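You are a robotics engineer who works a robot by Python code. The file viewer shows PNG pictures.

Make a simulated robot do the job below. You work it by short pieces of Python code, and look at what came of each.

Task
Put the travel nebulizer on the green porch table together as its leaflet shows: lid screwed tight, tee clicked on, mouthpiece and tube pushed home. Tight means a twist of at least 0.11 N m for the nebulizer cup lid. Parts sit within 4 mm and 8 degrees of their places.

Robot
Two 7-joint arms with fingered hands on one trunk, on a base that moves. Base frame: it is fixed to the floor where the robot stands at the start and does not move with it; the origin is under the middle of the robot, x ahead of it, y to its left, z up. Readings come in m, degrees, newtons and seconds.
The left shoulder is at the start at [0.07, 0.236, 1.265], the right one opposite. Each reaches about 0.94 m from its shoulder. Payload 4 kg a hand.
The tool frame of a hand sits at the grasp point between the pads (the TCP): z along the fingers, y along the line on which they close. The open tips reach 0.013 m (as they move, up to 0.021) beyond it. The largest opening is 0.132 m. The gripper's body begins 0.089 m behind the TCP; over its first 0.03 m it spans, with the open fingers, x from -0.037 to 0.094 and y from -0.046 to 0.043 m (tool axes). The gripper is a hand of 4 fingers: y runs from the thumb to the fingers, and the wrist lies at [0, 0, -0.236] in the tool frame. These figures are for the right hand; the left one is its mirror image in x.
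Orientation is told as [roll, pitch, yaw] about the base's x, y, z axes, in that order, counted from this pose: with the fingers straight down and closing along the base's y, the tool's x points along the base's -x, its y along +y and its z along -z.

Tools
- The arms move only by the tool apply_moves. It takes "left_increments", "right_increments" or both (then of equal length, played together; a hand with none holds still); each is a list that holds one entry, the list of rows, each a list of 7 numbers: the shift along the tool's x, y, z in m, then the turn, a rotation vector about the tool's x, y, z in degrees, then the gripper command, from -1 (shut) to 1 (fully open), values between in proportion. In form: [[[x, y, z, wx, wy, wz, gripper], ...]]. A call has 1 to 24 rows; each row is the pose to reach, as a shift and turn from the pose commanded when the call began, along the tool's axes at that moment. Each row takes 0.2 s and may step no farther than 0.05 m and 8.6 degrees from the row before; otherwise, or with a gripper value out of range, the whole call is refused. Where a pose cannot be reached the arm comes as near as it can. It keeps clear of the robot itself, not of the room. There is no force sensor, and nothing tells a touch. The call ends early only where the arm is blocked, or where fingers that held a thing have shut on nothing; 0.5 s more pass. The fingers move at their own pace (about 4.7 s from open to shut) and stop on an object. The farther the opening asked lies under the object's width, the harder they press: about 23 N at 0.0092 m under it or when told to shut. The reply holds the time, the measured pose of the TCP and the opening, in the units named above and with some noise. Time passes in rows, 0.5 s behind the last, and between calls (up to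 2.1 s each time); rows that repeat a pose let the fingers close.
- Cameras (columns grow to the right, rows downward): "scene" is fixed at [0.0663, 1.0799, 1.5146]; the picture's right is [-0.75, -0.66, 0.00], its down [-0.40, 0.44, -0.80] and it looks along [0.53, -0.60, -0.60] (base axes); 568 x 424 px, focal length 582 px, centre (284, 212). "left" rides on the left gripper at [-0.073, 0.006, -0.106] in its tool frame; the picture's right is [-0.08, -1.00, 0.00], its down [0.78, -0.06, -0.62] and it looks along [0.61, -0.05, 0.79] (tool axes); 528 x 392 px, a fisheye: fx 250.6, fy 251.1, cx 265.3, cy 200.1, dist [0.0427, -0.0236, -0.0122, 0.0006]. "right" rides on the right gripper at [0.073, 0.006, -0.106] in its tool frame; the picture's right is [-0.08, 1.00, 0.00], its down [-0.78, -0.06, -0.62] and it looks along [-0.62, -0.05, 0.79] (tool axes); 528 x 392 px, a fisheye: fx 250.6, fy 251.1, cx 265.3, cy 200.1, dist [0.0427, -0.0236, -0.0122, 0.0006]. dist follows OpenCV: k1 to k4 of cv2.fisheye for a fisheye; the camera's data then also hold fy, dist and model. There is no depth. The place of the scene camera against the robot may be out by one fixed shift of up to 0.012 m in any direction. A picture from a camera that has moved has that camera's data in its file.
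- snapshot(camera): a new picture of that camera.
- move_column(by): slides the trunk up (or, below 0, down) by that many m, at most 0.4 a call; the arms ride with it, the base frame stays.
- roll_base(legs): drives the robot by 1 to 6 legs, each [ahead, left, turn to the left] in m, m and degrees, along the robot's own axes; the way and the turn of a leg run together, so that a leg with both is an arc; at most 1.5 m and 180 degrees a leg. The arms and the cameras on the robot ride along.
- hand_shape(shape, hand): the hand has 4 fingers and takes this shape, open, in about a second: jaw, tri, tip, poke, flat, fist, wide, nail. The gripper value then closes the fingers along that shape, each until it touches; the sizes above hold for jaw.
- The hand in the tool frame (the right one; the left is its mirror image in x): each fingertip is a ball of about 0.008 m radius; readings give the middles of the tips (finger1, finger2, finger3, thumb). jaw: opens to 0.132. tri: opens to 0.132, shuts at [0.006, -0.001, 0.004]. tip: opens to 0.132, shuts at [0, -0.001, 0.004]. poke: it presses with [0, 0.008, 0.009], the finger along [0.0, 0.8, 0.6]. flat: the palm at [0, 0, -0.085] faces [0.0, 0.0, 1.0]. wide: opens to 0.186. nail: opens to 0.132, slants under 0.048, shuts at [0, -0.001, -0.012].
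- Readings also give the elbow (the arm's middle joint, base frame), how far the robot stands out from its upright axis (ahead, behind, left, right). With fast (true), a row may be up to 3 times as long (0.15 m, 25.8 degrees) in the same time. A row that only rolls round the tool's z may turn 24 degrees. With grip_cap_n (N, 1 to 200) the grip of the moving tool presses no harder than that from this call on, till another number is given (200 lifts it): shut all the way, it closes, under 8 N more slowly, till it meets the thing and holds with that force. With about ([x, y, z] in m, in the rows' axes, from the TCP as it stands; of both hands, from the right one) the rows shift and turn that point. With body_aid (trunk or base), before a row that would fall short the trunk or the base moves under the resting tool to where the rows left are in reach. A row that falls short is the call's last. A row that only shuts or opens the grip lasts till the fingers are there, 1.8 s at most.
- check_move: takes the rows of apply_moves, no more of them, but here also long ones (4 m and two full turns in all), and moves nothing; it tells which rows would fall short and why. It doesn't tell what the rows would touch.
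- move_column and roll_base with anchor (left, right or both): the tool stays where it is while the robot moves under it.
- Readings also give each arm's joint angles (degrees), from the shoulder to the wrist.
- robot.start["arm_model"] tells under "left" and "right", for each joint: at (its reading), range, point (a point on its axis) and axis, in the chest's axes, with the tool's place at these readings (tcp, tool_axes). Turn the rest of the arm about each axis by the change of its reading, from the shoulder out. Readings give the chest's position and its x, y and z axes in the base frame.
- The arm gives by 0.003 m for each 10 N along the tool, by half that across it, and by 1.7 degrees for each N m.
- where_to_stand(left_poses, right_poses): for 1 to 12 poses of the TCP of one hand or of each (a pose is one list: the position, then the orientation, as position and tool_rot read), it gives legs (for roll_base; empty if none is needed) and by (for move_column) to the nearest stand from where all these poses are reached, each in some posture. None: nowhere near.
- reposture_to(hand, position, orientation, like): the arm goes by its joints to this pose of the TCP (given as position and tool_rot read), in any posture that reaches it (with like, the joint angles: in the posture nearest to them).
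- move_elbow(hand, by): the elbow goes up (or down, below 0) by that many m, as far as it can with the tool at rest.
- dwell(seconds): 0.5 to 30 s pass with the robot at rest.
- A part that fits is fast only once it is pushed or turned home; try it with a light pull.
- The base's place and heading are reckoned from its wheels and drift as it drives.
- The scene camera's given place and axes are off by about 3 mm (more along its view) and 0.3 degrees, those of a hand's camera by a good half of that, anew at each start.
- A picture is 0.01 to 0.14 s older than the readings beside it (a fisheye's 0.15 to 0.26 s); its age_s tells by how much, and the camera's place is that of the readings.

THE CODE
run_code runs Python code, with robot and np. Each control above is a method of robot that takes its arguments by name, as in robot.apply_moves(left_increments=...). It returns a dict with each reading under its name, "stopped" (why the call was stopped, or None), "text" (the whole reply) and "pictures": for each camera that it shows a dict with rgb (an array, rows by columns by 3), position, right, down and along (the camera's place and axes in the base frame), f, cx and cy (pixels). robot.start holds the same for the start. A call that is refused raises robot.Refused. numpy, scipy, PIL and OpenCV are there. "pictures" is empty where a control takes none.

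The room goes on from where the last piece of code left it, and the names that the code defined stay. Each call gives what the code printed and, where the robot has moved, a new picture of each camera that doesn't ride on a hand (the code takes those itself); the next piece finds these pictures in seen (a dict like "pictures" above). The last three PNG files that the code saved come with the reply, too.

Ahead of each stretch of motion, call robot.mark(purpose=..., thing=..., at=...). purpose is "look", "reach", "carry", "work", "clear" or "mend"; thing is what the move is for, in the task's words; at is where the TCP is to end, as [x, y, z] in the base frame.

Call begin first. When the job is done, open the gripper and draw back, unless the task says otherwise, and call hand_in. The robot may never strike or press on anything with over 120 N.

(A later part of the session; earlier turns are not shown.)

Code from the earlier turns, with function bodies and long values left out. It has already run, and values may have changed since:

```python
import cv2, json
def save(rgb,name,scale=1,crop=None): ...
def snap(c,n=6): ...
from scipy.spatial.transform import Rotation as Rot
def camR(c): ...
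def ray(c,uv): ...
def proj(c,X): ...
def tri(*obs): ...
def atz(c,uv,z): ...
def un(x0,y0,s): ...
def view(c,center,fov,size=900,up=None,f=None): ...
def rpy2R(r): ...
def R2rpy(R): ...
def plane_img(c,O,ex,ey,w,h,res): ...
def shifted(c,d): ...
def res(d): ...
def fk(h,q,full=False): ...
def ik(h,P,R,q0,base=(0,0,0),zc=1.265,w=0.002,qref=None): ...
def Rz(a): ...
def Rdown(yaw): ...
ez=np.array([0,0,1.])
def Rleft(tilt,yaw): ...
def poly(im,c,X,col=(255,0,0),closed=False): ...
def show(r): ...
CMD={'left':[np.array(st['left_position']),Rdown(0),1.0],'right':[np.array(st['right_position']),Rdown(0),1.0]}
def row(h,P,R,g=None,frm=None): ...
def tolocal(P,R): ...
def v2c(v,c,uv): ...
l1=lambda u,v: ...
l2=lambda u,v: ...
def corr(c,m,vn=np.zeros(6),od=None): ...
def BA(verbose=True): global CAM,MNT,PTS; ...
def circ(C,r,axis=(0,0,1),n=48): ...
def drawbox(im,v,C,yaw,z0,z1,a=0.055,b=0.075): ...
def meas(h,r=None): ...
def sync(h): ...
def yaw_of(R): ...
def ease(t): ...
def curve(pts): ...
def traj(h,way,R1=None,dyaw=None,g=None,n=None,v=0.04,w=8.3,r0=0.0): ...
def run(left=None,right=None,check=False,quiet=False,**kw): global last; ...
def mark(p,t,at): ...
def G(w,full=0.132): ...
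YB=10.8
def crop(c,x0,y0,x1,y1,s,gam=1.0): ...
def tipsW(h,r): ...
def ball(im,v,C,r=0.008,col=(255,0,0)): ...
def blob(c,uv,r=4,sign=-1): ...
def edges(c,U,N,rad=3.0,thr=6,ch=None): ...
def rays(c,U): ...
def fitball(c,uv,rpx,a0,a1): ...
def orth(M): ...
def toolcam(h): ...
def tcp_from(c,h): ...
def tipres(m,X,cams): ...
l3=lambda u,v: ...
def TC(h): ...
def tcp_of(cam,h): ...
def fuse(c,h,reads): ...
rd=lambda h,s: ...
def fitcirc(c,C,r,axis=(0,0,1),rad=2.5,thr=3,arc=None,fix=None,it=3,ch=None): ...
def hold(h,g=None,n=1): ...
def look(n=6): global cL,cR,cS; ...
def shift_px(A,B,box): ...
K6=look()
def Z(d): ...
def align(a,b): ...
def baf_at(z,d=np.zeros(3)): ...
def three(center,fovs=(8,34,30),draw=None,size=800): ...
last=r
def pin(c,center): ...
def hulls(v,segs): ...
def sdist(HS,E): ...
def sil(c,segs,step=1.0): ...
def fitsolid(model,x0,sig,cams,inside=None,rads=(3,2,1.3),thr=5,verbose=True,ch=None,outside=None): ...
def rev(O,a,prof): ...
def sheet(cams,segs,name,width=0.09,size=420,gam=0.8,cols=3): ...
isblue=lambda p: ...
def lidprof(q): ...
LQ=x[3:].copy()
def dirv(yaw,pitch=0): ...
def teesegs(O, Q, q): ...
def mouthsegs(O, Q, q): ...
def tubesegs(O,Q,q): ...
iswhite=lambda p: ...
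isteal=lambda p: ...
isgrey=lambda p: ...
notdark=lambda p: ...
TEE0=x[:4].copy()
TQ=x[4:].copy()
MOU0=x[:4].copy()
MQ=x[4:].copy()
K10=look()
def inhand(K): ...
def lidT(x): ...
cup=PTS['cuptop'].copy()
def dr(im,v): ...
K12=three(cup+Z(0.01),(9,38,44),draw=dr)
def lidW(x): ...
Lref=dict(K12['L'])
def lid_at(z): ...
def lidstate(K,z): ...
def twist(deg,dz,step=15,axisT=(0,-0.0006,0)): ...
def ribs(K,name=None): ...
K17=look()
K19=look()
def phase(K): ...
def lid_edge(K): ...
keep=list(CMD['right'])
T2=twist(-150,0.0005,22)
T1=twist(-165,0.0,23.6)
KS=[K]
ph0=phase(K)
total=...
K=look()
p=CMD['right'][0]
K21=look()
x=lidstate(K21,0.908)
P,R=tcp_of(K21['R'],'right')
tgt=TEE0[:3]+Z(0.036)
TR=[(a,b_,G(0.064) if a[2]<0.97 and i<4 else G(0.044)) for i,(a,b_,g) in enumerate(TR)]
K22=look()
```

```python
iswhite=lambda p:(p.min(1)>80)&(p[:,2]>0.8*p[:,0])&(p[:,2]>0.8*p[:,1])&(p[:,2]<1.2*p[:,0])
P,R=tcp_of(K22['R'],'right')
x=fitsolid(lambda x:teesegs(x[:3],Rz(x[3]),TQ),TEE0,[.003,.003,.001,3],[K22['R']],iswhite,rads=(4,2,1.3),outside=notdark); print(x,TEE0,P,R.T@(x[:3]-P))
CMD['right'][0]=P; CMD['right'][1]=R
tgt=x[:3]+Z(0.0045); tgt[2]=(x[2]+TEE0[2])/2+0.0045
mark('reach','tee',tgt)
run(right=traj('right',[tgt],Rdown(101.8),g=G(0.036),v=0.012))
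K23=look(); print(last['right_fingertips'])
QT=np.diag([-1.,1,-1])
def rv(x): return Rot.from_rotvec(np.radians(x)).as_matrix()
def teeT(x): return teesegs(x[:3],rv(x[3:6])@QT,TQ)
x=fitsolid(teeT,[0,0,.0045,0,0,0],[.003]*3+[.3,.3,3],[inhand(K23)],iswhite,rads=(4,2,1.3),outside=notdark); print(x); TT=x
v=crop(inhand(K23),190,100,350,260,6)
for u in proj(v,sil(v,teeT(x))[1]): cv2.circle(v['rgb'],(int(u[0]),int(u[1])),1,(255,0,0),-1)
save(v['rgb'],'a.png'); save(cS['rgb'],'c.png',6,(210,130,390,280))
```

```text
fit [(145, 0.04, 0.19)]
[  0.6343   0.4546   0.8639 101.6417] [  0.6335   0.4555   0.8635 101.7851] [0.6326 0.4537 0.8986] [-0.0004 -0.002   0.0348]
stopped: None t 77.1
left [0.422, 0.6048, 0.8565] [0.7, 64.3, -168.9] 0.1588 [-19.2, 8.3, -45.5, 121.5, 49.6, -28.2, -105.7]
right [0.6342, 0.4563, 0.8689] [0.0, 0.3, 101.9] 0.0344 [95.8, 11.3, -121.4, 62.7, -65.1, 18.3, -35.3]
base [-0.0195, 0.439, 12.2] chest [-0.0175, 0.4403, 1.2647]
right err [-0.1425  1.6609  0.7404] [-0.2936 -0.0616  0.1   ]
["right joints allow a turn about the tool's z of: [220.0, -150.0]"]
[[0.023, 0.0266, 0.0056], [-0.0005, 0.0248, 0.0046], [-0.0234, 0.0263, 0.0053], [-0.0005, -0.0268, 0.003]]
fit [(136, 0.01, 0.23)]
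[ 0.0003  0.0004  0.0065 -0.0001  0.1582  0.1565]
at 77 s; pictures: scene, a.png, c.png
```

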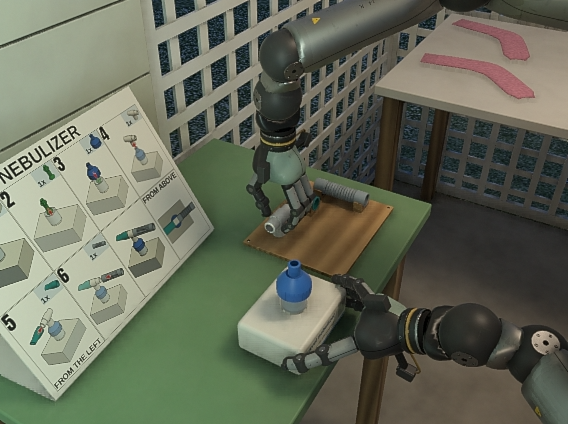

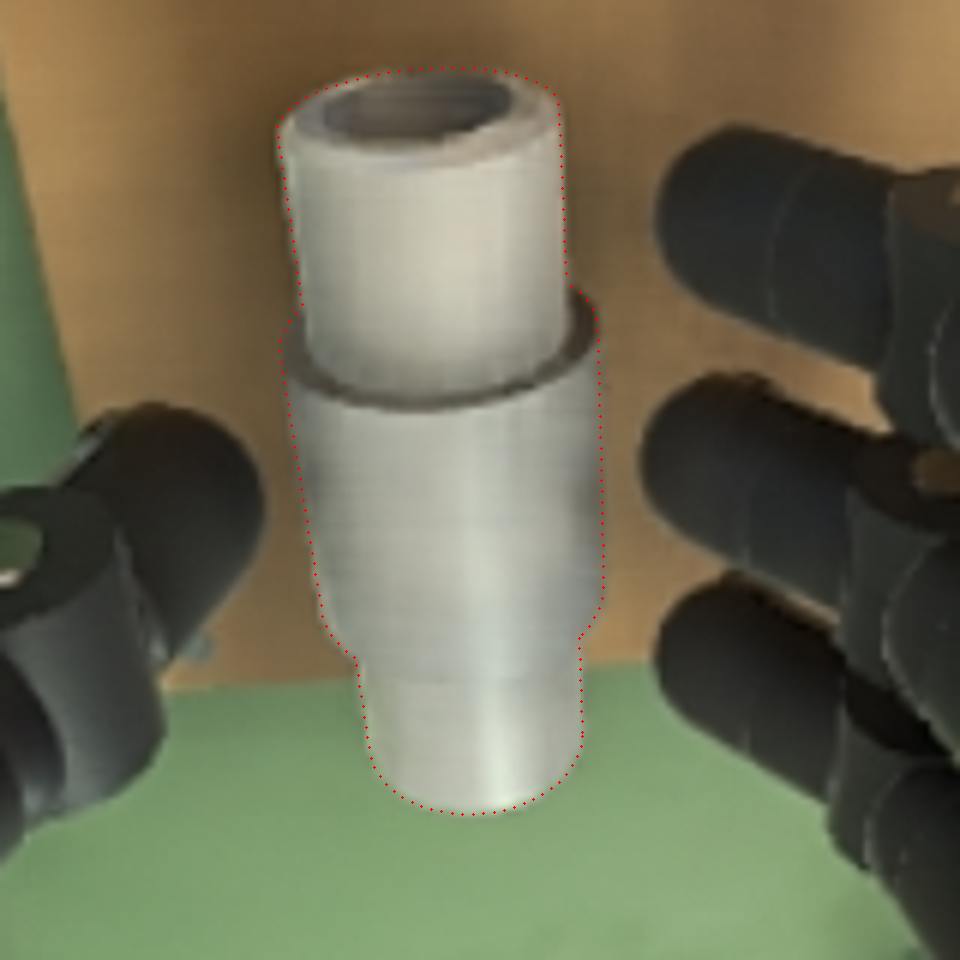

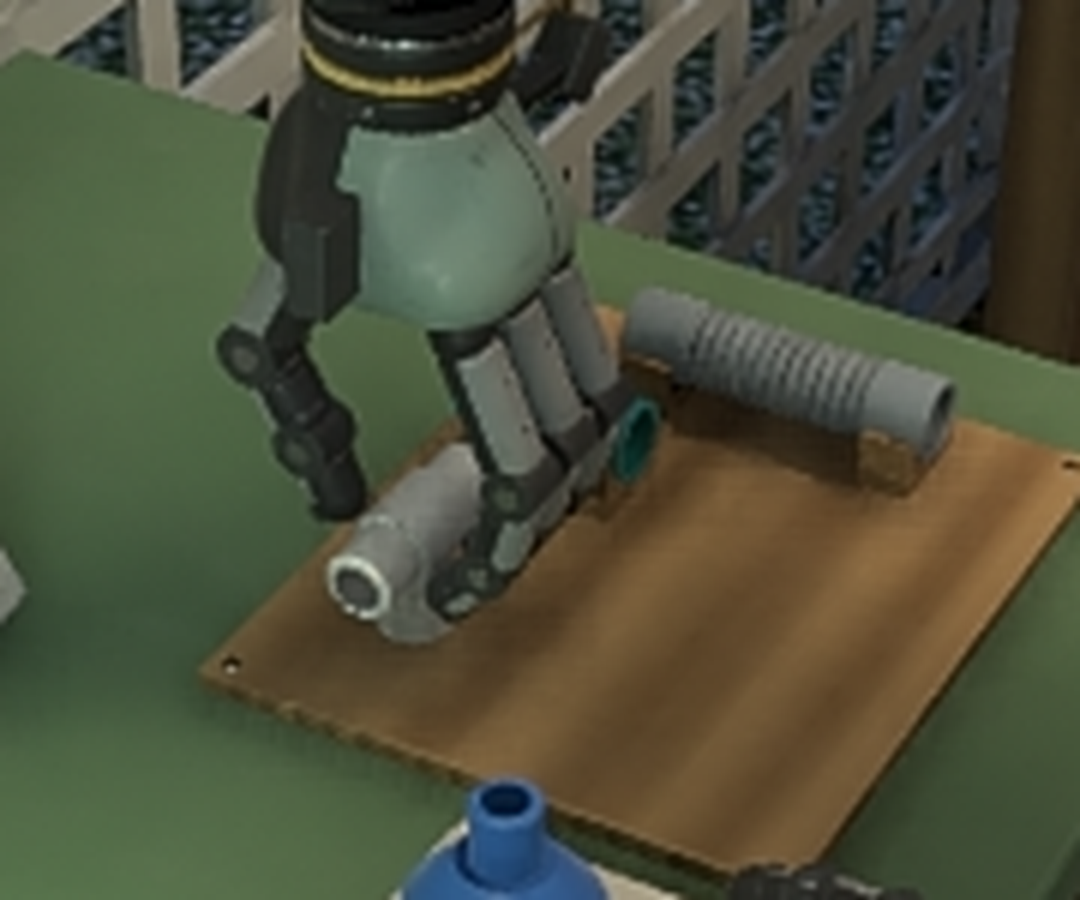

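```python
P,R,g=CMD['right']
run(right=[(P-Z(0.001),R,g),(P-Z(0.001),R,-1)],grip_cap_n=200)
K24=look(); print(last['right_fingertips'])
x=fitsolid(teeT,[0,0,.005,0,0,0],[.003]*3+[.3,2,3],[inhand(K24)],iswhite,rads=(4,2,1.3),outside=notdark); print(x); TT=x
v=crop(inhand(K24),190,100,350,260,6)
for u in proj(v,sil(v,teeT(x))[1]): cv2.circle(v['rgb'],(int(u[0]),int(u[1])),1,(255,0,0),-1)
save(v['rgb'],'a.png'); save(cS['rgb'],'c.png',6,(210,130,390,280))
# the compressor's heading from its top edges
def boxsegs(x):
    Q=Rz(x[2]); pts=[]; r=x[5]
    for sx in(-1,1):
        for sy in(-1,1):
            for z in(0.826+r,0.877-r):
                C=np.r_[x[:2],z]+Q@[sx*(x[3]-r),sy*(x[4]-r),0]
                pts+=[C+r*dirv(a,b_) for a in range(0,360,30) for b_ in(-90,-60,-30,0,30,60,90)]
    return [np.array(pts)]
iscream=lambda p:(p.min(1)>120)&(p[:,0]>0.9*p[:,1]); isgreen=lambda p:(p[:,1]>1.15*p[:,0])&(p[:,1]>1.15*p[:,2])&(p[:,1]>60)
for cams in([K6['R']],[K17['R']],[K19['R']],[K21['R']],[K22['S']]):
    print(fitsolid(boxsegs,[cup[0],cup[1],YB,.055,.075,.006],[.002,.002,3,.001,.001,.001],cams,iscream,outside=isgreen,rads=(5,2),verbose=False))
```

```text
stopped: None t 78.8
left [0.422, 0.6048, 0.8565] [0.7, 64.3, -168.9] 0.1588 [-19.2, 8.3, -45.5, 121.5, 49.6, -28.2, -105.7]
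right [0.634, 0.456, 0.868] [-0.1, 0.2, 101.7] 0.0203 [95.7, 11.3, -121.5, 62.5, -65.0, 18.3, -35.4]
base [-0.0195, 0.439, 12.2] chest [-0.0175, 0.4403, 1.2647]
right err [-0.3425  1.3609  0.8404] [-0.1754 -0.1386 -0.0998]
["right joints allow a turn about the tool's z of: [220.0, -150.0]"]
[[0.0233, 0.0168, 0.0051], [0.0007, 0.0186, 0.0054], [-0.0225, 0.016, 0.0045], [0.001, -0.0201, 0.0029]]
fit [(75, -0.0, 0.18)]
[ 0.0001 -0.0003  0.0039 -0.      1.1293  0.5563]
[ 0.4623  0.6127 11.3988  0.0551  0.0756  0.0088]
[ 0.4619  0.6137 11.3614  0.0551  0.0751  0.009 ]
[0.4625 0.6123 8.8092 0.0551 0.0753 0.0085]
[ 0.4617  0.6136 11.2931  0.0551  0.0757  0.0086]
[ 0.461   0.6129 11.4793  0.0549  0.0749  0.0059]
at 79 s; pictures: scene, a.png, c.png
```

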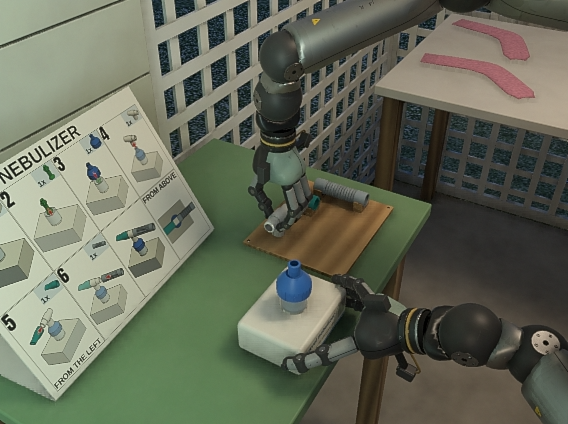

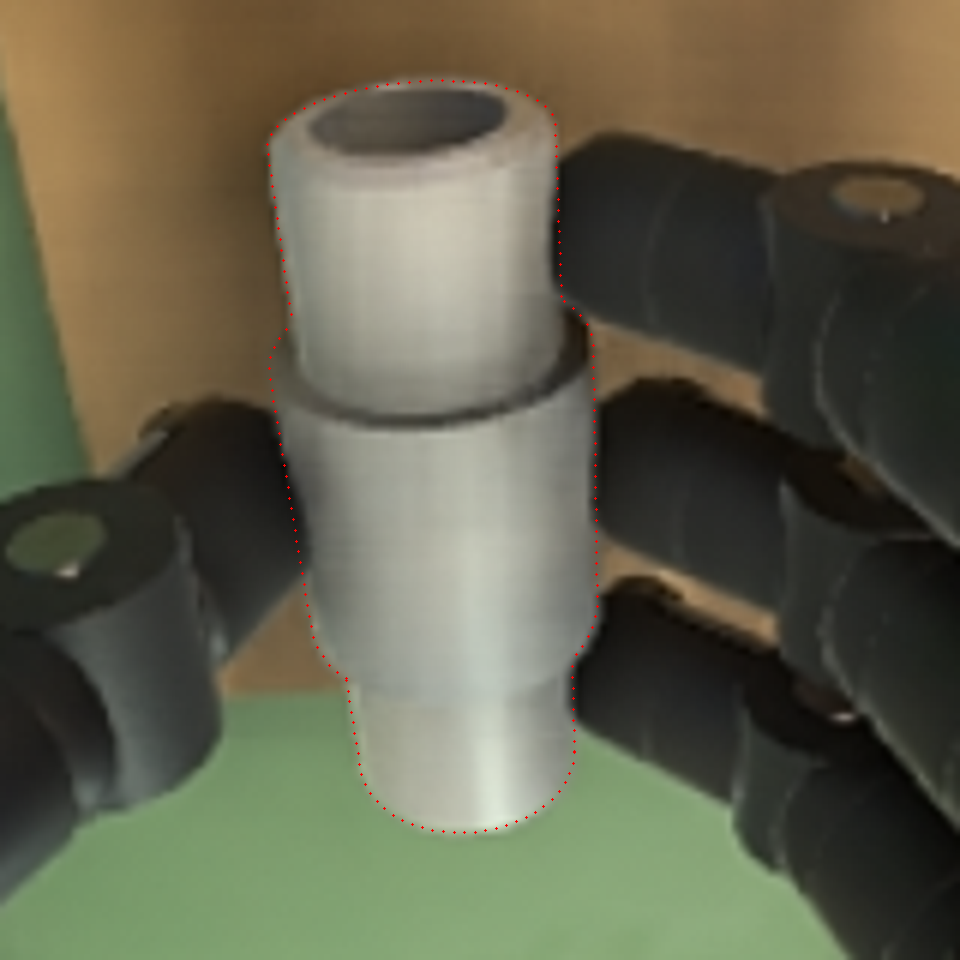

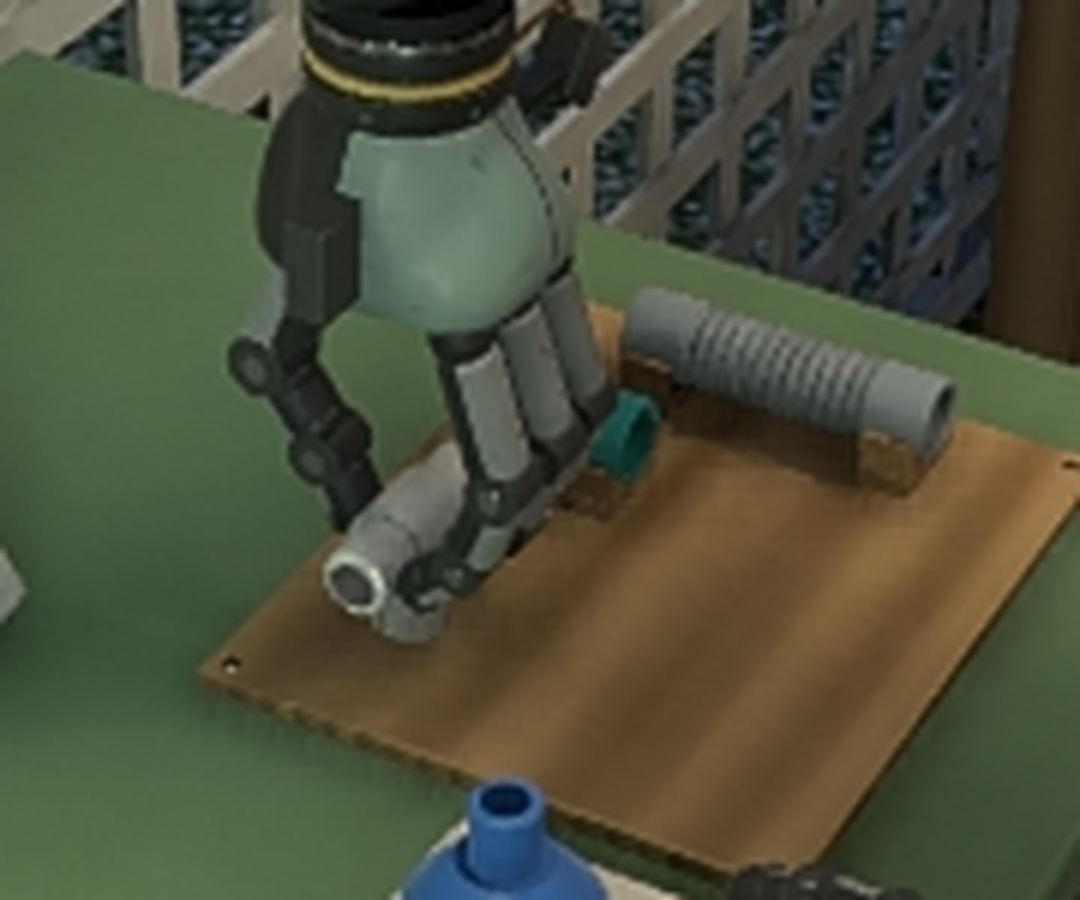

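```python
YB=11.4; xb=Rz(YB)[:,0]; yb=Rz(YB)[:,1]
Lc=lambda K:dict(Lref,rgb=K['L']['rgb'])
x=fitsolid(lidW,[cup[0],cup[1],0.9083,0,0],[.004]*3+[.01,.01],[K22['S'],Lc(K22)],isblue,ch=[0.7,0,-0.7]); print('lid',x)
neck=np.r_[(x[:2]+cup[:2])/2,0.9083+0.0515]
p=CMD['right'][0]; tgt=neck+Z(0.008+0.035+0.004)-np.array([0.0008,0.0025,0.0008])
TR=traj('right',[np.r_[p[:2],1.03],np.r_[tgt[:2],1.04],tgt],Rdown(101.8))
print(len(TR)); run(right=TR,check=True)
mark('carry','tee',tgt)
run(right=TR)
def dr(im,v):
    poly(im,v,circ(neck,0.009)); poly(im,v,[neck-Z(.03),neck+Z(.06)],(255,255,0))
K25=three(neck+Z(0.015),(8,32,40),draw=dr)
x=fitsolid(teeT,TT,[.003]*3+[.3,2,3],[inhand(K25)],iswhite,rads=(3,2,1.3),outside=notdark); print(x)
```

```text
fit [(216, -0.15, 0.4), (144, -0.03, 0.24)]
lid [ 0.4617  0.6131  0.9077  0.0002 -0.    ]
14
every row is in reach
right fingertips at the last pose, as now bent (base frame): [[0.45, 0.586, 1.0], [0.442, 0.608, 1.0], [0.441, 0.631, 1.0], [0.48, 0.616, 1.002]]
stopped: None t 82.8
left [0.4221, 0.6049, 0.8565] [0.7, 64.3, -168.9] 0.1588 [-19.2, 8.2, -45.5, 121.4, 49.7, -28.2, -105.7]
right [0.4618, 0.6119, 1.0061] [-0.1, 0.2, 101.7] 0.0203 [113.3, -1.9, -111.6, 86.0, -69.4, 24.6, -1.3]
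base [-0.0195, 0.439, 12.2] chest [-0.0195, 0.4398, 1.264]
right err [1.0958 1.5169 0.1   ] [-0.1754 -0.1386 -0.0998]
["right joints allow a turn about the tool's z of: [180.0, -190.0]"]
fit [(104, -0.01, 0.2)]
[ 0.0002 -0.0002  0.0039  0.      0.7355  0.4777]
at 83 s; pictures: scene, S.png, L.png, R.png
```

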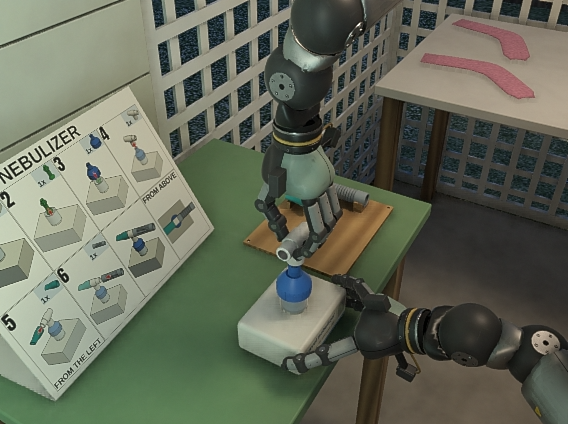

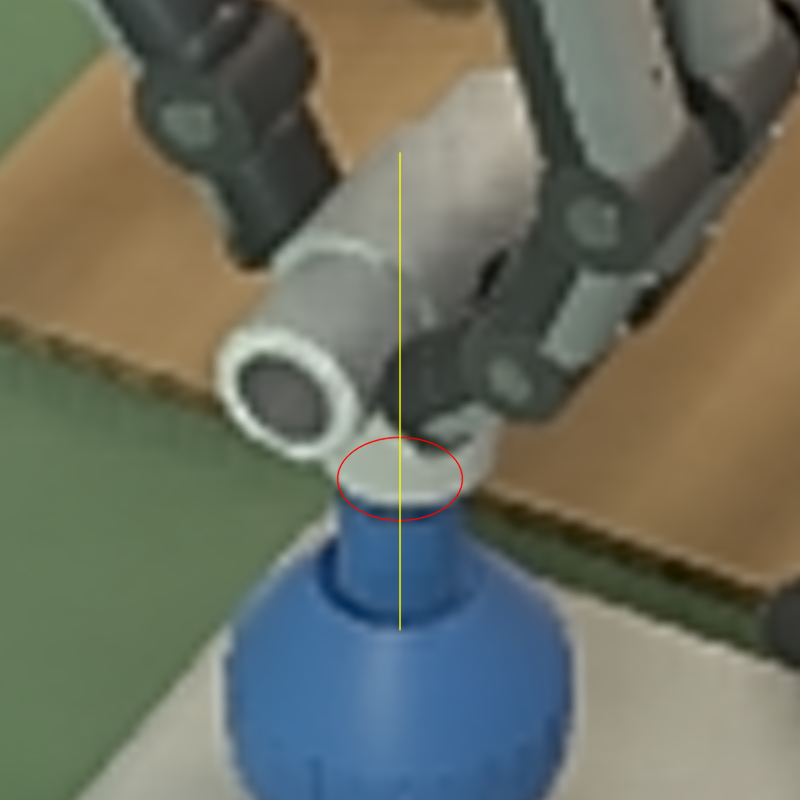

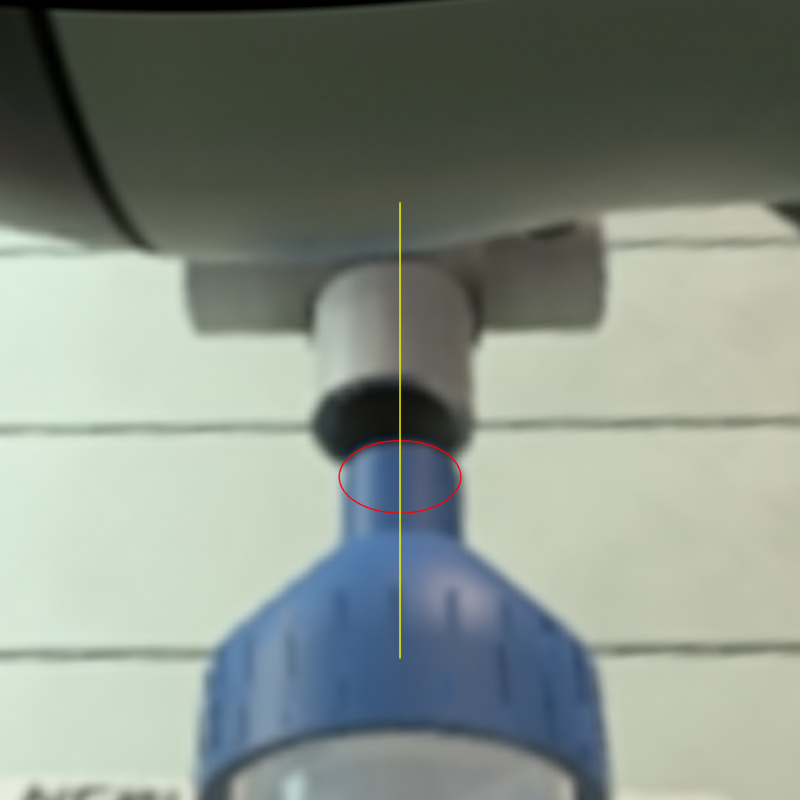

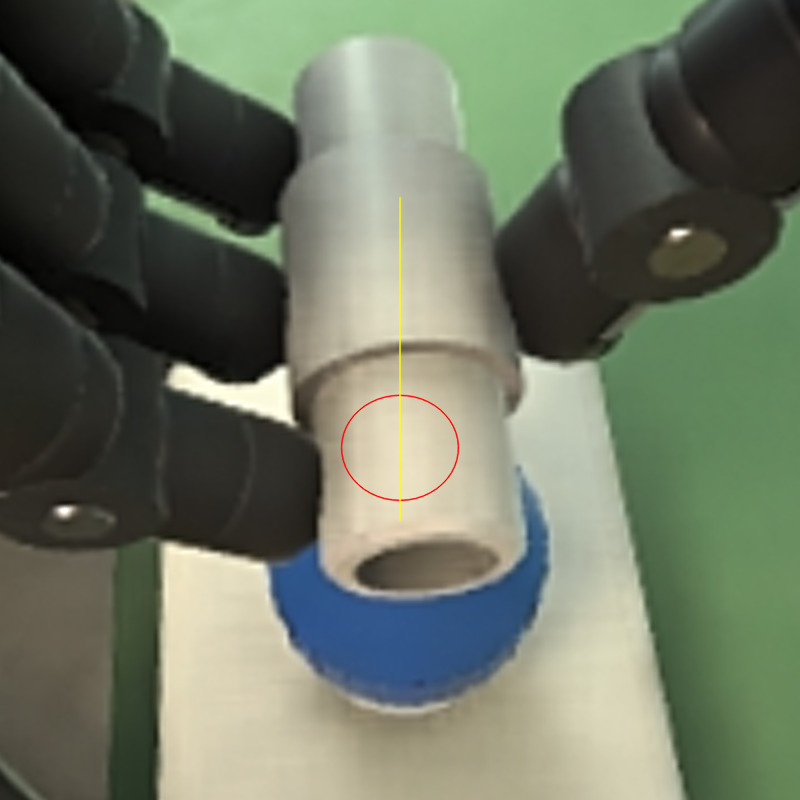

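```python
LIDC=np.r_[neck[:2],0.9080]; neck=LIDC+Z(0.0515); LSEG=rev(LIDC,ez,lidprof(LQ))
def register(c,sig=(.001,.001,.001)):
    x=fitsolid(lambda x:rev(x,ez,lidprof(LQ)),LIDC,sig,[c],isblue,ch=[0.7,0,-0.7],rads=(4,2,1.3),verbose=False); print('reg',(LIDC-x)*1000)
    return shifted(c,LIDC-x)
Sreg=register(K22['S'],(.0005,)*3); Lreg=register(Lc(K22),(.0005,)*3)
def cams3(K):
    return [dict(Sreg,rgb=K['S']['rgb']),dict(Lreg,rgb=K['L']['rgb']),register(K['R'])]
C3=cams3(K25)
def teeW(x): return teesegs(x[:3],Rz(YB+90)@rv(x[3:6]),TQ)
isw2=lambda p:(p.min(1)>45)&(p[:,2]>0.78*p[:,0])&(p[:,2]>0.8*p[:,1])&(p[:,2]<1.15*p[:,0])
P,R=tcp_of(C3[2],'right')
x=fitsolid(teeW,np.r_[P-Z(0.004),0,0,0],[.002]*3+[4,2,2],C3,isw2,rads=(2.5,1.5,1.2)); print(x,(x[:3]-neck)@Rz(YB))
Q=Rz(YB+90)@rv(x[3:6]); print('stem foot',(x[:3]-Q[:,2]*TQ[4]-neck)@Rz(YB)*1000, 'up',np.degrees(Q[:,2]@Rz(YB)))
sheet(C3,teeW(x),'a.png',0.08,500,0.7); TW=x
```

```text
reg [-0.0682  0.0287  0.0279]
reg [ 0.025  -0.1989  0.571 ]
reg [-1.4189  1.6248  0.3472]
fit [(139, -0.02, 0.57), (122, -0.21, 0.39), (168, -0.11, 0.3)]
[ 0.4598  0.6135  1.0015  0.6199 -0.4583  0.1389] [-0.0015  0.0009  0.042 ]
stem foot [-1.9112  1.194   7.7132] up [ 0.6205 -0.4576 57.2906]
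at 83 s; pictures: a.png
```

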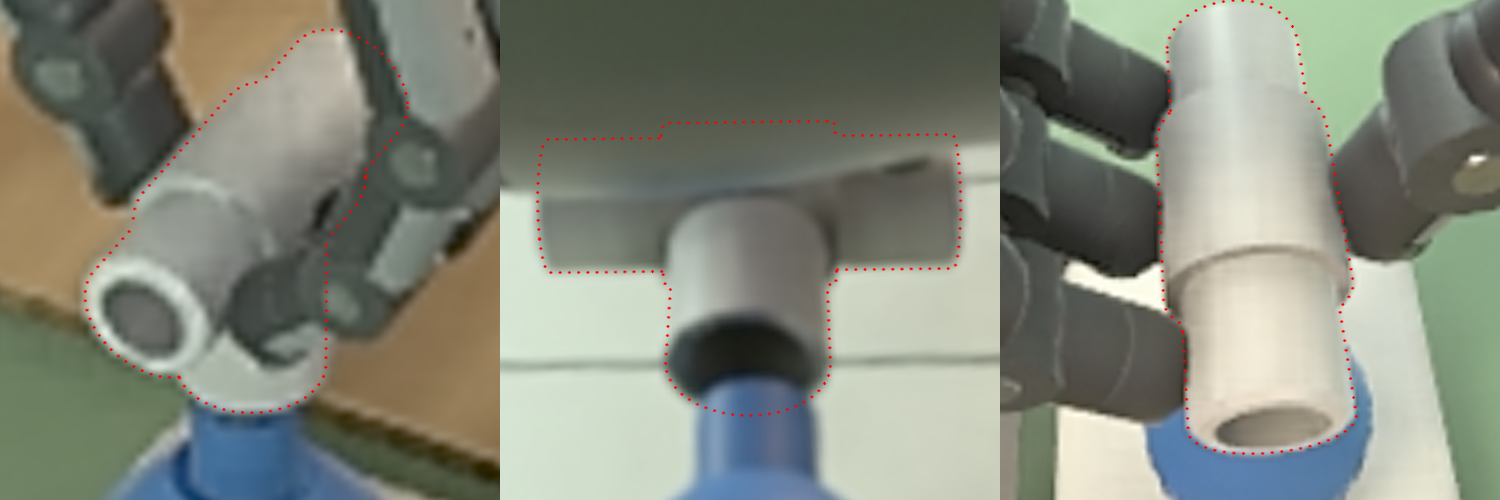

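```python
CMD['right'][0]=P; CMD['right'][1]=R
foot=TW[:3]-Q[:,2]*TQ[4]; footT=R.T@(foot-P); Rn=Rz(YB+90)@Q.T@R
def tee_at(h): return neck+Z(h)-Rn@footT
def teestate(K,h):
    global TW
    C3=cams3(K); P,R=tcp_of(C3[2],'right')
    x=fitsolid(teeT,TT,[.003]*3+[.3,2,3],[inhand(K)],iswhite,rads=(4,2,1.3),outside=notdark,verbose=False); print('in hand',x)
    x=fitsolid(teeW,np.r_[P+R@x[:3],0,0,0],[.002]*3+[4,2,2],C3,isw2,rads=(2.5,1.5,1.2)); TW=x
    Q=Rz(YB+90)@rv(x[3:6]); print(x,'stem foot',(x[:3]-Q[:,2]*TQ[4]-neck)@Rz(YB)*1000,'arm gives',(P-CMD['right'][0])*1000)
    sheet(C3,teeW(x),'a.png',0.1,500,0.7)
mark('carry','tee',tee_at(-0.007))
run(right=[(tee_at(h),Rn,-1) for h in(0.006,0.004,0.001,-0.003,-0.007)])
K26=look(); teestate(K26,-0.007)
```

```text
stopped: None t 84.2
left [0.422, 0.6049, 0.8565] [0.7, 64.3, -168.9] 0.1588 [-19.2, 8.2, -45.5, 121.4, 49.6, -28.2, -105.7]
right [0.4619, 0.6117, 0.9908] [-0.4, 0.8, 101.6] 0.0203 [112.0, -2.6, -112.6, 85.5, -69.0, 23.1, -0.9]
base [-0.0195, 0.439, 12.2] chest [-0.0195, 0.44, 1.264]
right err [ 0.7182 -1.234  -0.2163] [-0.2017  0.2683 -0.0202]
["right joints allow a turn about the tool's z of: [180.0, -190.0]"]
reg [-0.5624  0.4628  1.0772]
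in hand [ 0.0003 -0.0002  0.0034  0.      0.2587  0.4423]
fit [(134, -0.31, 0.91), (110, -0.32, 0.42), (171, -0.11, 0.29)]
[ 0.4623  0.6117  0.9876  0.2858 -0.6407 -0.0519] stem foot [ 0.3594 -0.9493 -6.0989] arm gives [ 0.8422 -1.0862  0.5476]
at 84 s; pictures: scene, a.png
```

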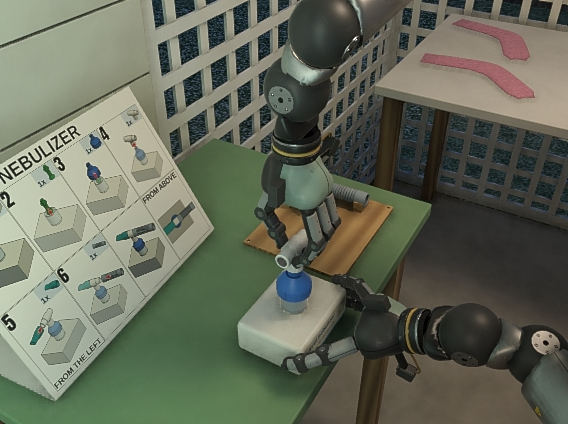

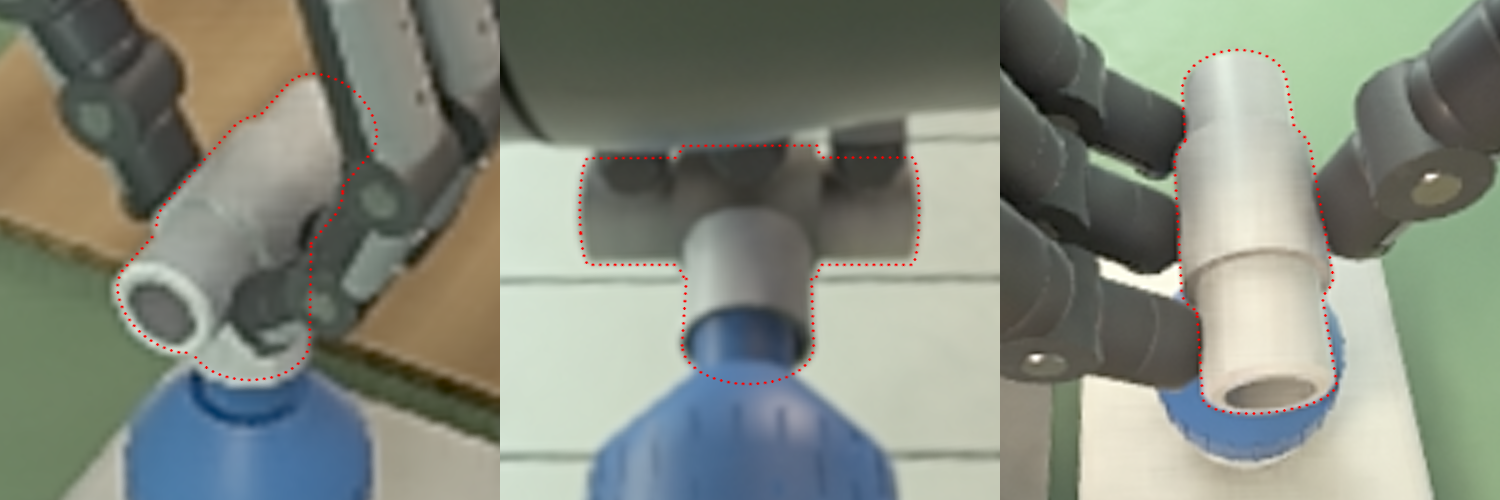

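```python
dxy=0.0008*yb-0.0003*xb
mark('work','tee',tee_at(-0.018)+dxy)
run(right=[(tee_at(h)+dxy,Rn,-1) for h in(-0.010,-0.013,-0.016,-0.019,-0.0215,-0.024)])
K27=look(); teestate(K27,-0.017); print(last['right_fingertips'])
```

```text
stopped: None t 85.7
left [0.422, 0.6048, 0.8565] [0.7, 64.4, -168.9] 0.1588 [-19.1, 8.2, -45.4, 121.2, 49.5, -28.3, -105.5]
right [0.4625, 0.6129, 0.9811] [-0.9, 0.6, 101.4] 0.0208 [110.7, -2.7, -113.0, 85.5, -68.3, 21.5, -0.6]
base [-0.0195, 0.439, 12.2] chest [-0.0197, 0.4401, 1.2654]
right err [ 1.7704 -0.7589  7.0837] [ 0.0945 -0.1814 -0.2142]
["right joints allow a turn about the tool's z of: [180.0, -190.0]"]
reg [-0.8504  0.3638 -0.3204]
in hand [0.0002 0.0002 0.0029 0.     0.4146 0.3118]
fit [(142, -0.15, 0.81), (121, -0.17, 0.31), (176, -0.01, 0.27)]
[ 0.4614  0.6126  0.9764 -0.2599 -0.2456 -0.1206] stem foot [ -0.0094  -0.1298 -17.3236] arm gives [ 0.7514 -1.0857  5.9997]
[[0.0228, 0.0166, 0.0052], [0.0007, 0.0186, 0.0054], [-0.0225, 0.016, 0.0045], [-0.0001, -0.0188, 0.0033]]
at 86 s; pictures: scene, a.png
```

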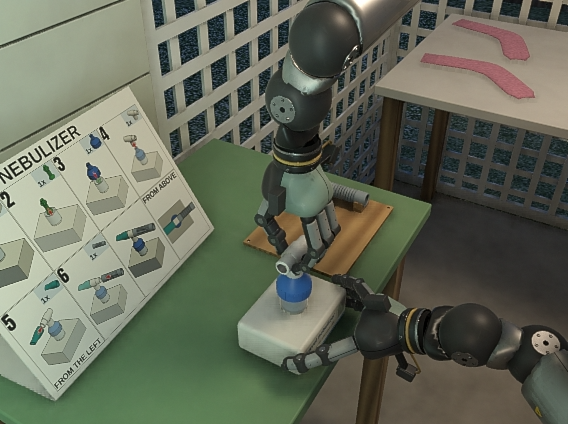

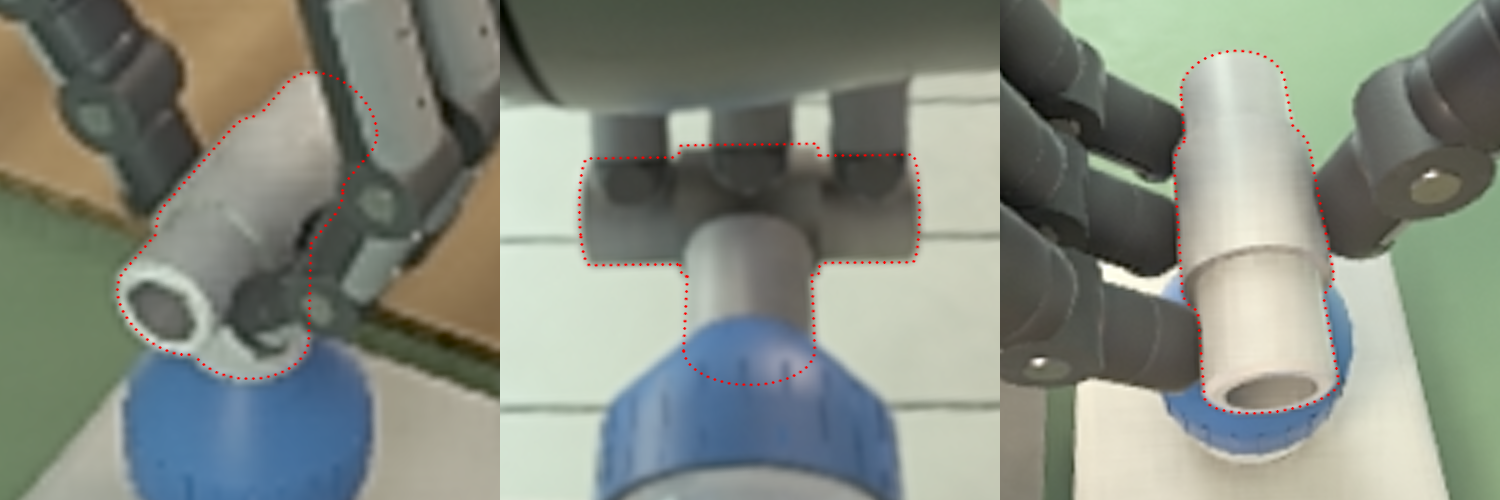

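```python
mark('work','tee',tee_at(-0.0158)+dxy)
run(right=[(tee_at(h)+dxy,Rn,-1) for h in(-0.020,-0.0175,-0.0158)])
K28=look(); teestate(K28,-0.017)
print(shift_px(K27['L'],K28['L'],(222,308,300,330)))
save(np.hstack([255*(view(Lc(k),neck,22,600,up=[0,0,1])['rgb']/255)**.7 for k in (K27,K28)]),'b.png')
```

```text
stopped: None t 86.6
left [0.422, 0.6049, 0.8565] [0.7, 64.3, -168.9] 0.1588 [-19.2, 8.2, -45.5, 121.2, 49.6, -28.2, -105.6]
right [0.4624, 0.6128, 0.9808] [-0.7, 0.8, 101.5] 0.0205 [111.5, -3.0, -113.9, 85.7, -67.4, 22.6, -0.2]
base [-0.0195, 0.439, 12.2] chest [-0.0191, 0.4407, 1.2651]
right err [ 1.6704 -0.8589 -1.4163] [-0.1414 -0.0255 -0.1164]
["right joints allow a turn about the tool's z of: [180.0, -190.0]"]
reg [-0.3869  0.4447  0.2715]
in hand [0.0001 0.0001 0.0038 0.     0.2226 0.2892]
fit [(138, -0.17, 0.75), (125, -0.2, 0.27), (170, -0.09, 0.26)]
[ 0.4616  0.6125  0.9766  0.1441 -0.271   0.0071] stem foot [ -0.0882  -0.1868 -17.1782] arm gives [ 0.8599 -1.0328 -1.5039]
(array([-0.18,  0.24]), 0.998)
at 87 s; pictures: scene, a.png, b.png
```

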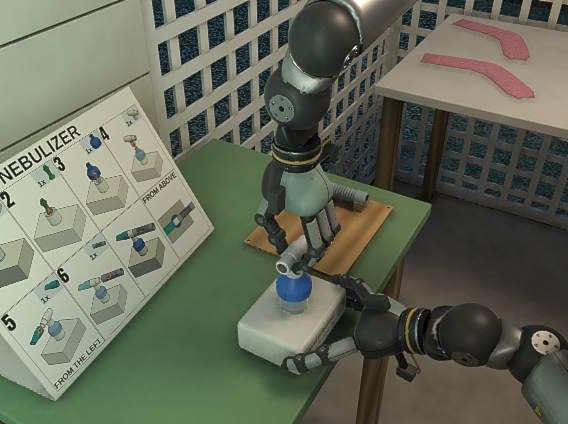

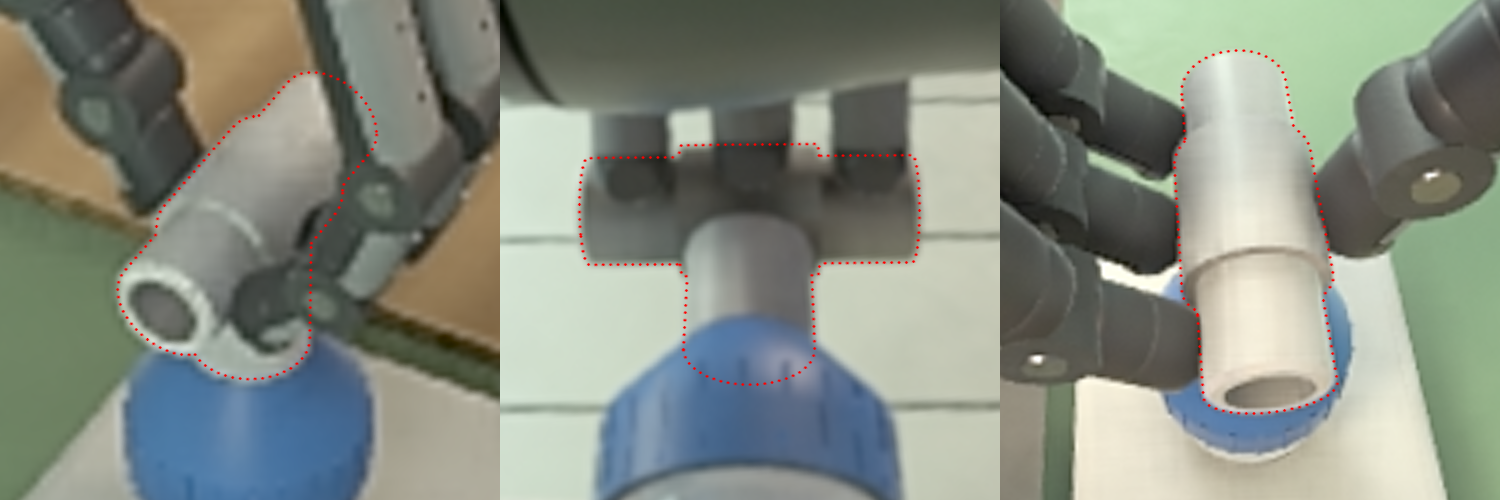

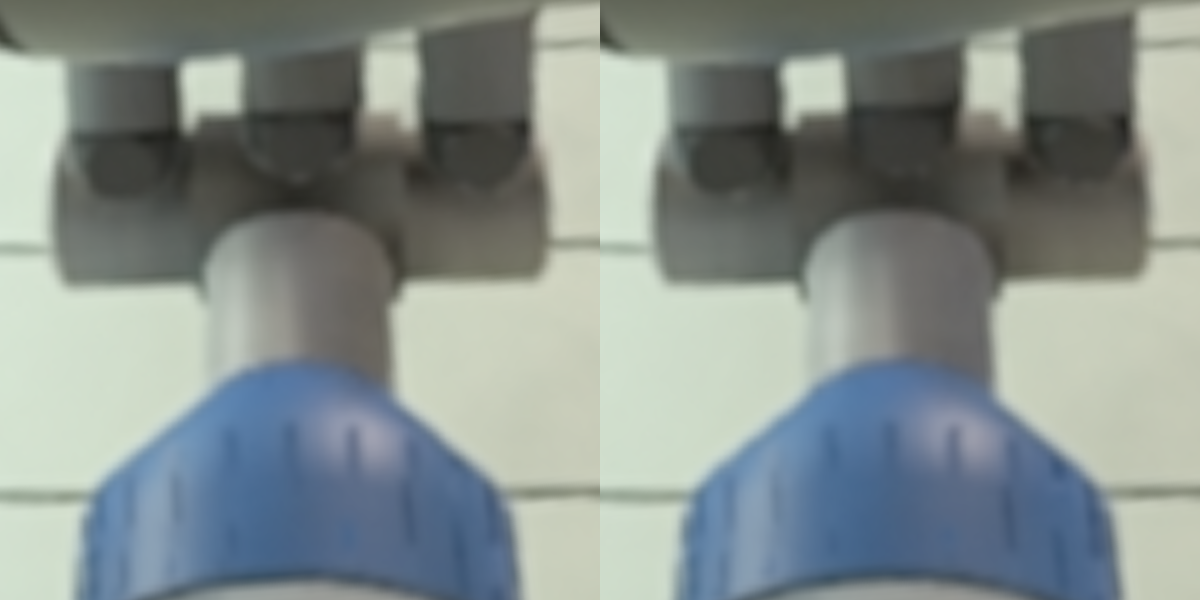

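```python
mark('clear','tee',CMD['right'][0]+Z(0.04))
run(right=hold('right',G(0.042)))
K29=look(); C3=cams3(K29); P,R=tcp_of(C3[2],'right'); print('free hand',(P-CMD['right'][0])*1000)
x=fitsolid(teeW,TW,[.002]*3+[2,2,2],C3,isw2,rads=(2.5,1.5,1.2)); print(x); TW=x
CMD['right'][0]=P; CMD['right'][1]=R
O=MOU0[:3]; Qm=Rz(MOU0[3]); MQ[1]=0.022; MQ[2]=0.062
def bx(im,v,s0,s1,w0,w1,z0,z1,col=(255,255,0)):
    for z in(z0,z1): poly(im,v,[O+Qm@[s,w,z] for s,w in[(s0,w0),(s1,w0),(s1,w1),(s0,w1)]],col,True)
ims=[]
for c in[CAM['R9'],K10['R'],CAM['R4'],K29['S'],K22['L'],K29['R']]:
    ctr=O+Qm@[0.03,0,-0.005]; d=np.linalg.norm(ctr-c['position']); v=view(c,ctr,np.degrees(2*np.arctan(0.045/d)),480,up=[0,0,1]); im=np.clip(255*(v['rgb']/255)**0.65,0,255).astype(np.uint8)
    sg=np.sign((c['position']-O)@Qm[:,1])
    bx(im,v,0.003,0.020,sg*0.015,sg*0.021,-0.023,0.0); bx(im,v,0.050,0.057,sg*0.015,sg*0.021,-0.023,-0.004); ims.append(im)
save(np.vstack([np.hstack(ims[:3]),np.hstack(ims[3:])]),'a.png')
```

```text
stopped: None t 88.3
left [0.422, 0.6049, 0.8565] [0.7, 64.3, -168.9] 0.1588 [-19.2, 8.3, -45.5, 121.2, 49.6, -28.1, -105.5]
right [0.4636, 0.6127, 0.9816] [-0.7, 0.8, 101.5] 0.0427 [111.6, -3.0, -113.9, 85.7, -67.4, 22.6, -0.2]
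base [-0.0195, 0.439, 12.2] chest [-0.0189, 0.4406, 1.2653]
right err [ 2.8704 -0.9589 -0.6163] [-0.1414 -0.0255 -0.1164]
["right joints allow a turn about the tool's z of: [180.0, -190.0]"]
reg [-1.064   1.4439 -0.2981]
free hand [ 1.6975 -0.9728 -0.7507]
fit [(158, -0.25, 0.79), (145, -0.17, 0.33), (173, 0.06, 0.22)]
[ 0.4615  0.6126  0.9765  0.1227 -0.3834 -0.1252]
at 88 s; pictures: scene, a.png
```

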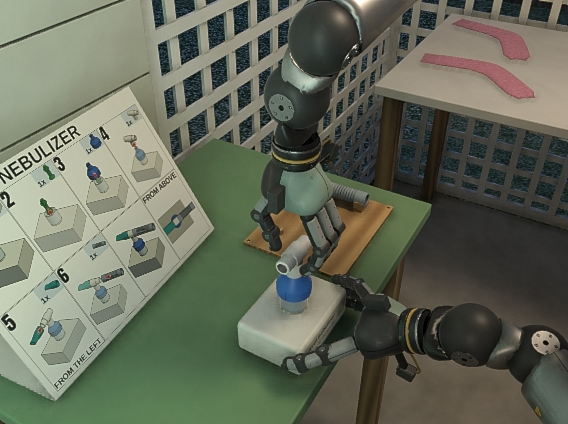

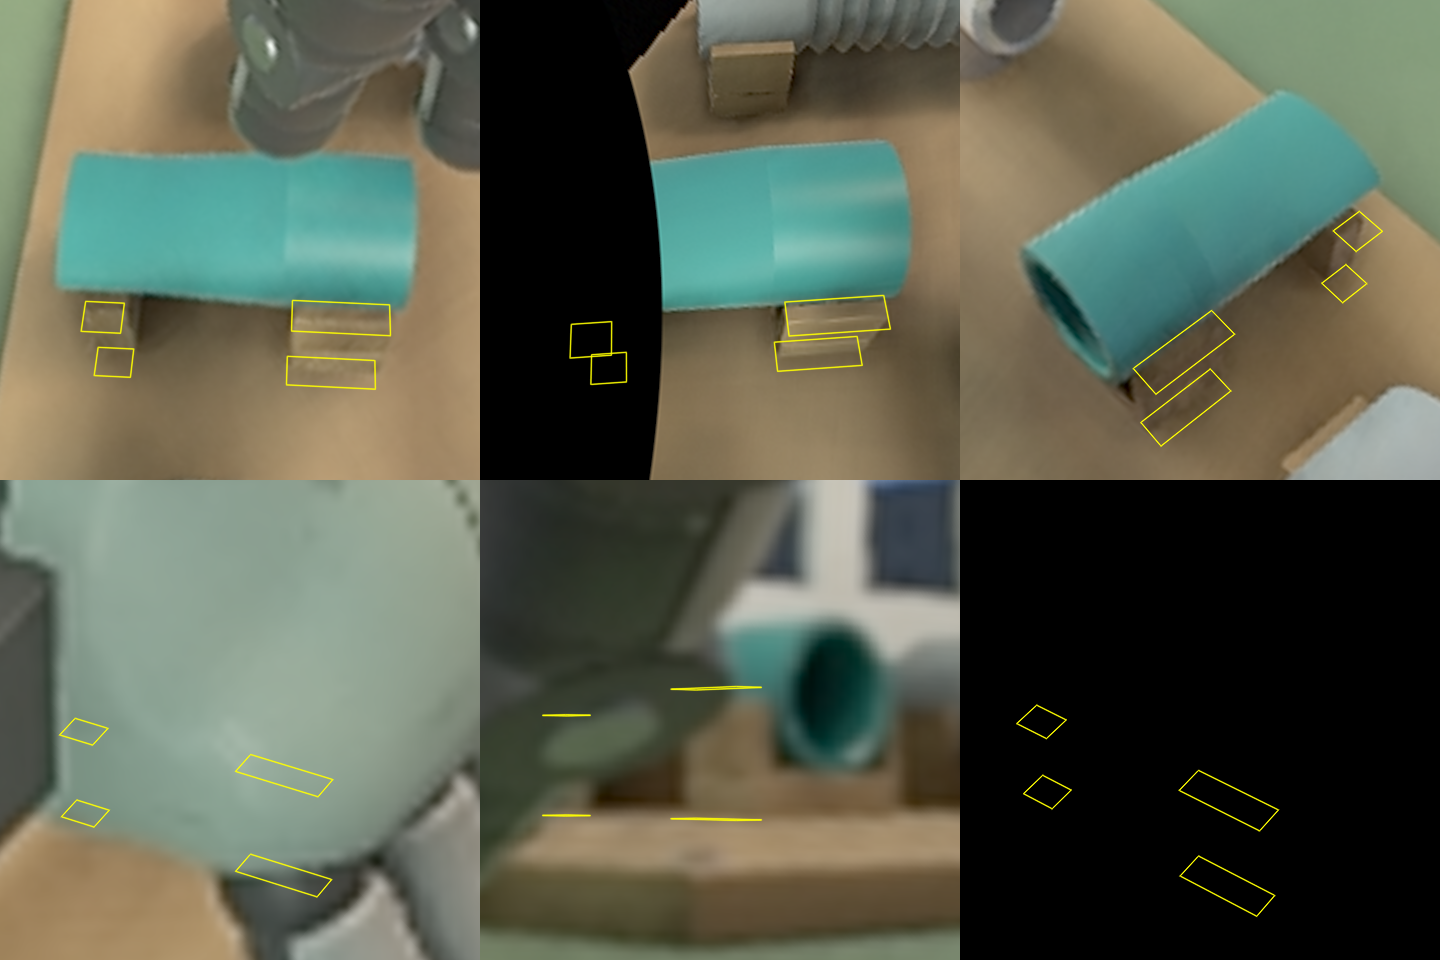

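```python
p=CMD['right'][0]; gm=O+Qm@[0.034,0,0]; tgt=gm+Z(0.036)
TR=traj('right',[np.r_[p[:2],1.06],np.r_[tgt[:2],0.98],tgt],Rdown(MOU0[3]),r0=0.17)
print(len(TR),[(round(a[2],3),round(yaw_of(b_))) for a,b_,g in TR[:6]]); run(right=TR,check=True)
mark('reach','mouthpiece',tgt)
run(right=TR)
K30=look(); P,R=tcp_of(K30['R'],'right')
x=fitsolid(lambda x:mouthsegs(x[:3],Rz(x[3]),MQ),MOU0,[.003,.003,.001,3],[K30['R']],isteal,rads=(5,2,1.3),ch=[0.8,-0.4,-0.4],outside=notdark); print(x,MOU0,P); MX=x
x=fitsolid(teeW,TW,[.002]*3+[2,2,2],[dict(Sreg,rgb=K30['S']['rgb']),dict(Lreg,rgb=K30['L']['rgb'])],isw2,rads=(2.5,1.5,1.2)); print('tee',x)
save(cL['rgb'][::-1,::-1],'a.png',2); save(cR['rgb'],'b.png',2); save(cS['rgb'],'c.png',5,(200,120,400,330))
```

```text
16 [(np.float64(0.995), 101), (np.float64(1.014), 101), (np.float64(1.039), 100), (np.float64(1.051), 95), (np.float64(1.045), 89), (np.float64(1.036), 82)]
every row is in reach
right fingertips at the last pose, as now bent (base frame): [[0.626, 0.392, 0.882], [0.649, 0.396, 0.882], [0.671, 0.402, 0.882], [0.661, 0.338, 0.884]]
stopped: None t 92.0
left [0.422, 0.6048, 0.8565] [0.7, 64.3, -168.9] 0.1587 [-19.2, 8.4, -45.5, 121.4, 49.5, -28.2, -105.5]
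right [0.6554, 0.3672, 0.8849] [0.3, 0.1, 11.9] 0.0427 [97.1, 22.8, -119.3, 66.3, -67.7, 16.6, 45.7]
base [-0.0195, 0.439, 12.2] chest [-0.0183, 0.4394, 1.2656]
right err [ 0.433  -0.9615 -2.2811] [0.273  0.1596 0.0283]
["right joints allow a turn about the tool's z of: [130.0, -230.0]"]
fit [(170, 0.05, 0.17)]
[ 0.6209  0.362   0.8485 11.2607] [ 0.6217  0.3612  0.8512 11.8715] [0.6553 0.3669 0.8848]
fit [(176, -0.2, 0.61), (176, -0.06, 0.39)]
tee [ 0.4616  0.6127  0.9768  0.6699  0.0053 -0.2946]
at 92 s; pictures: scene, a.png, b.png, c.png
```

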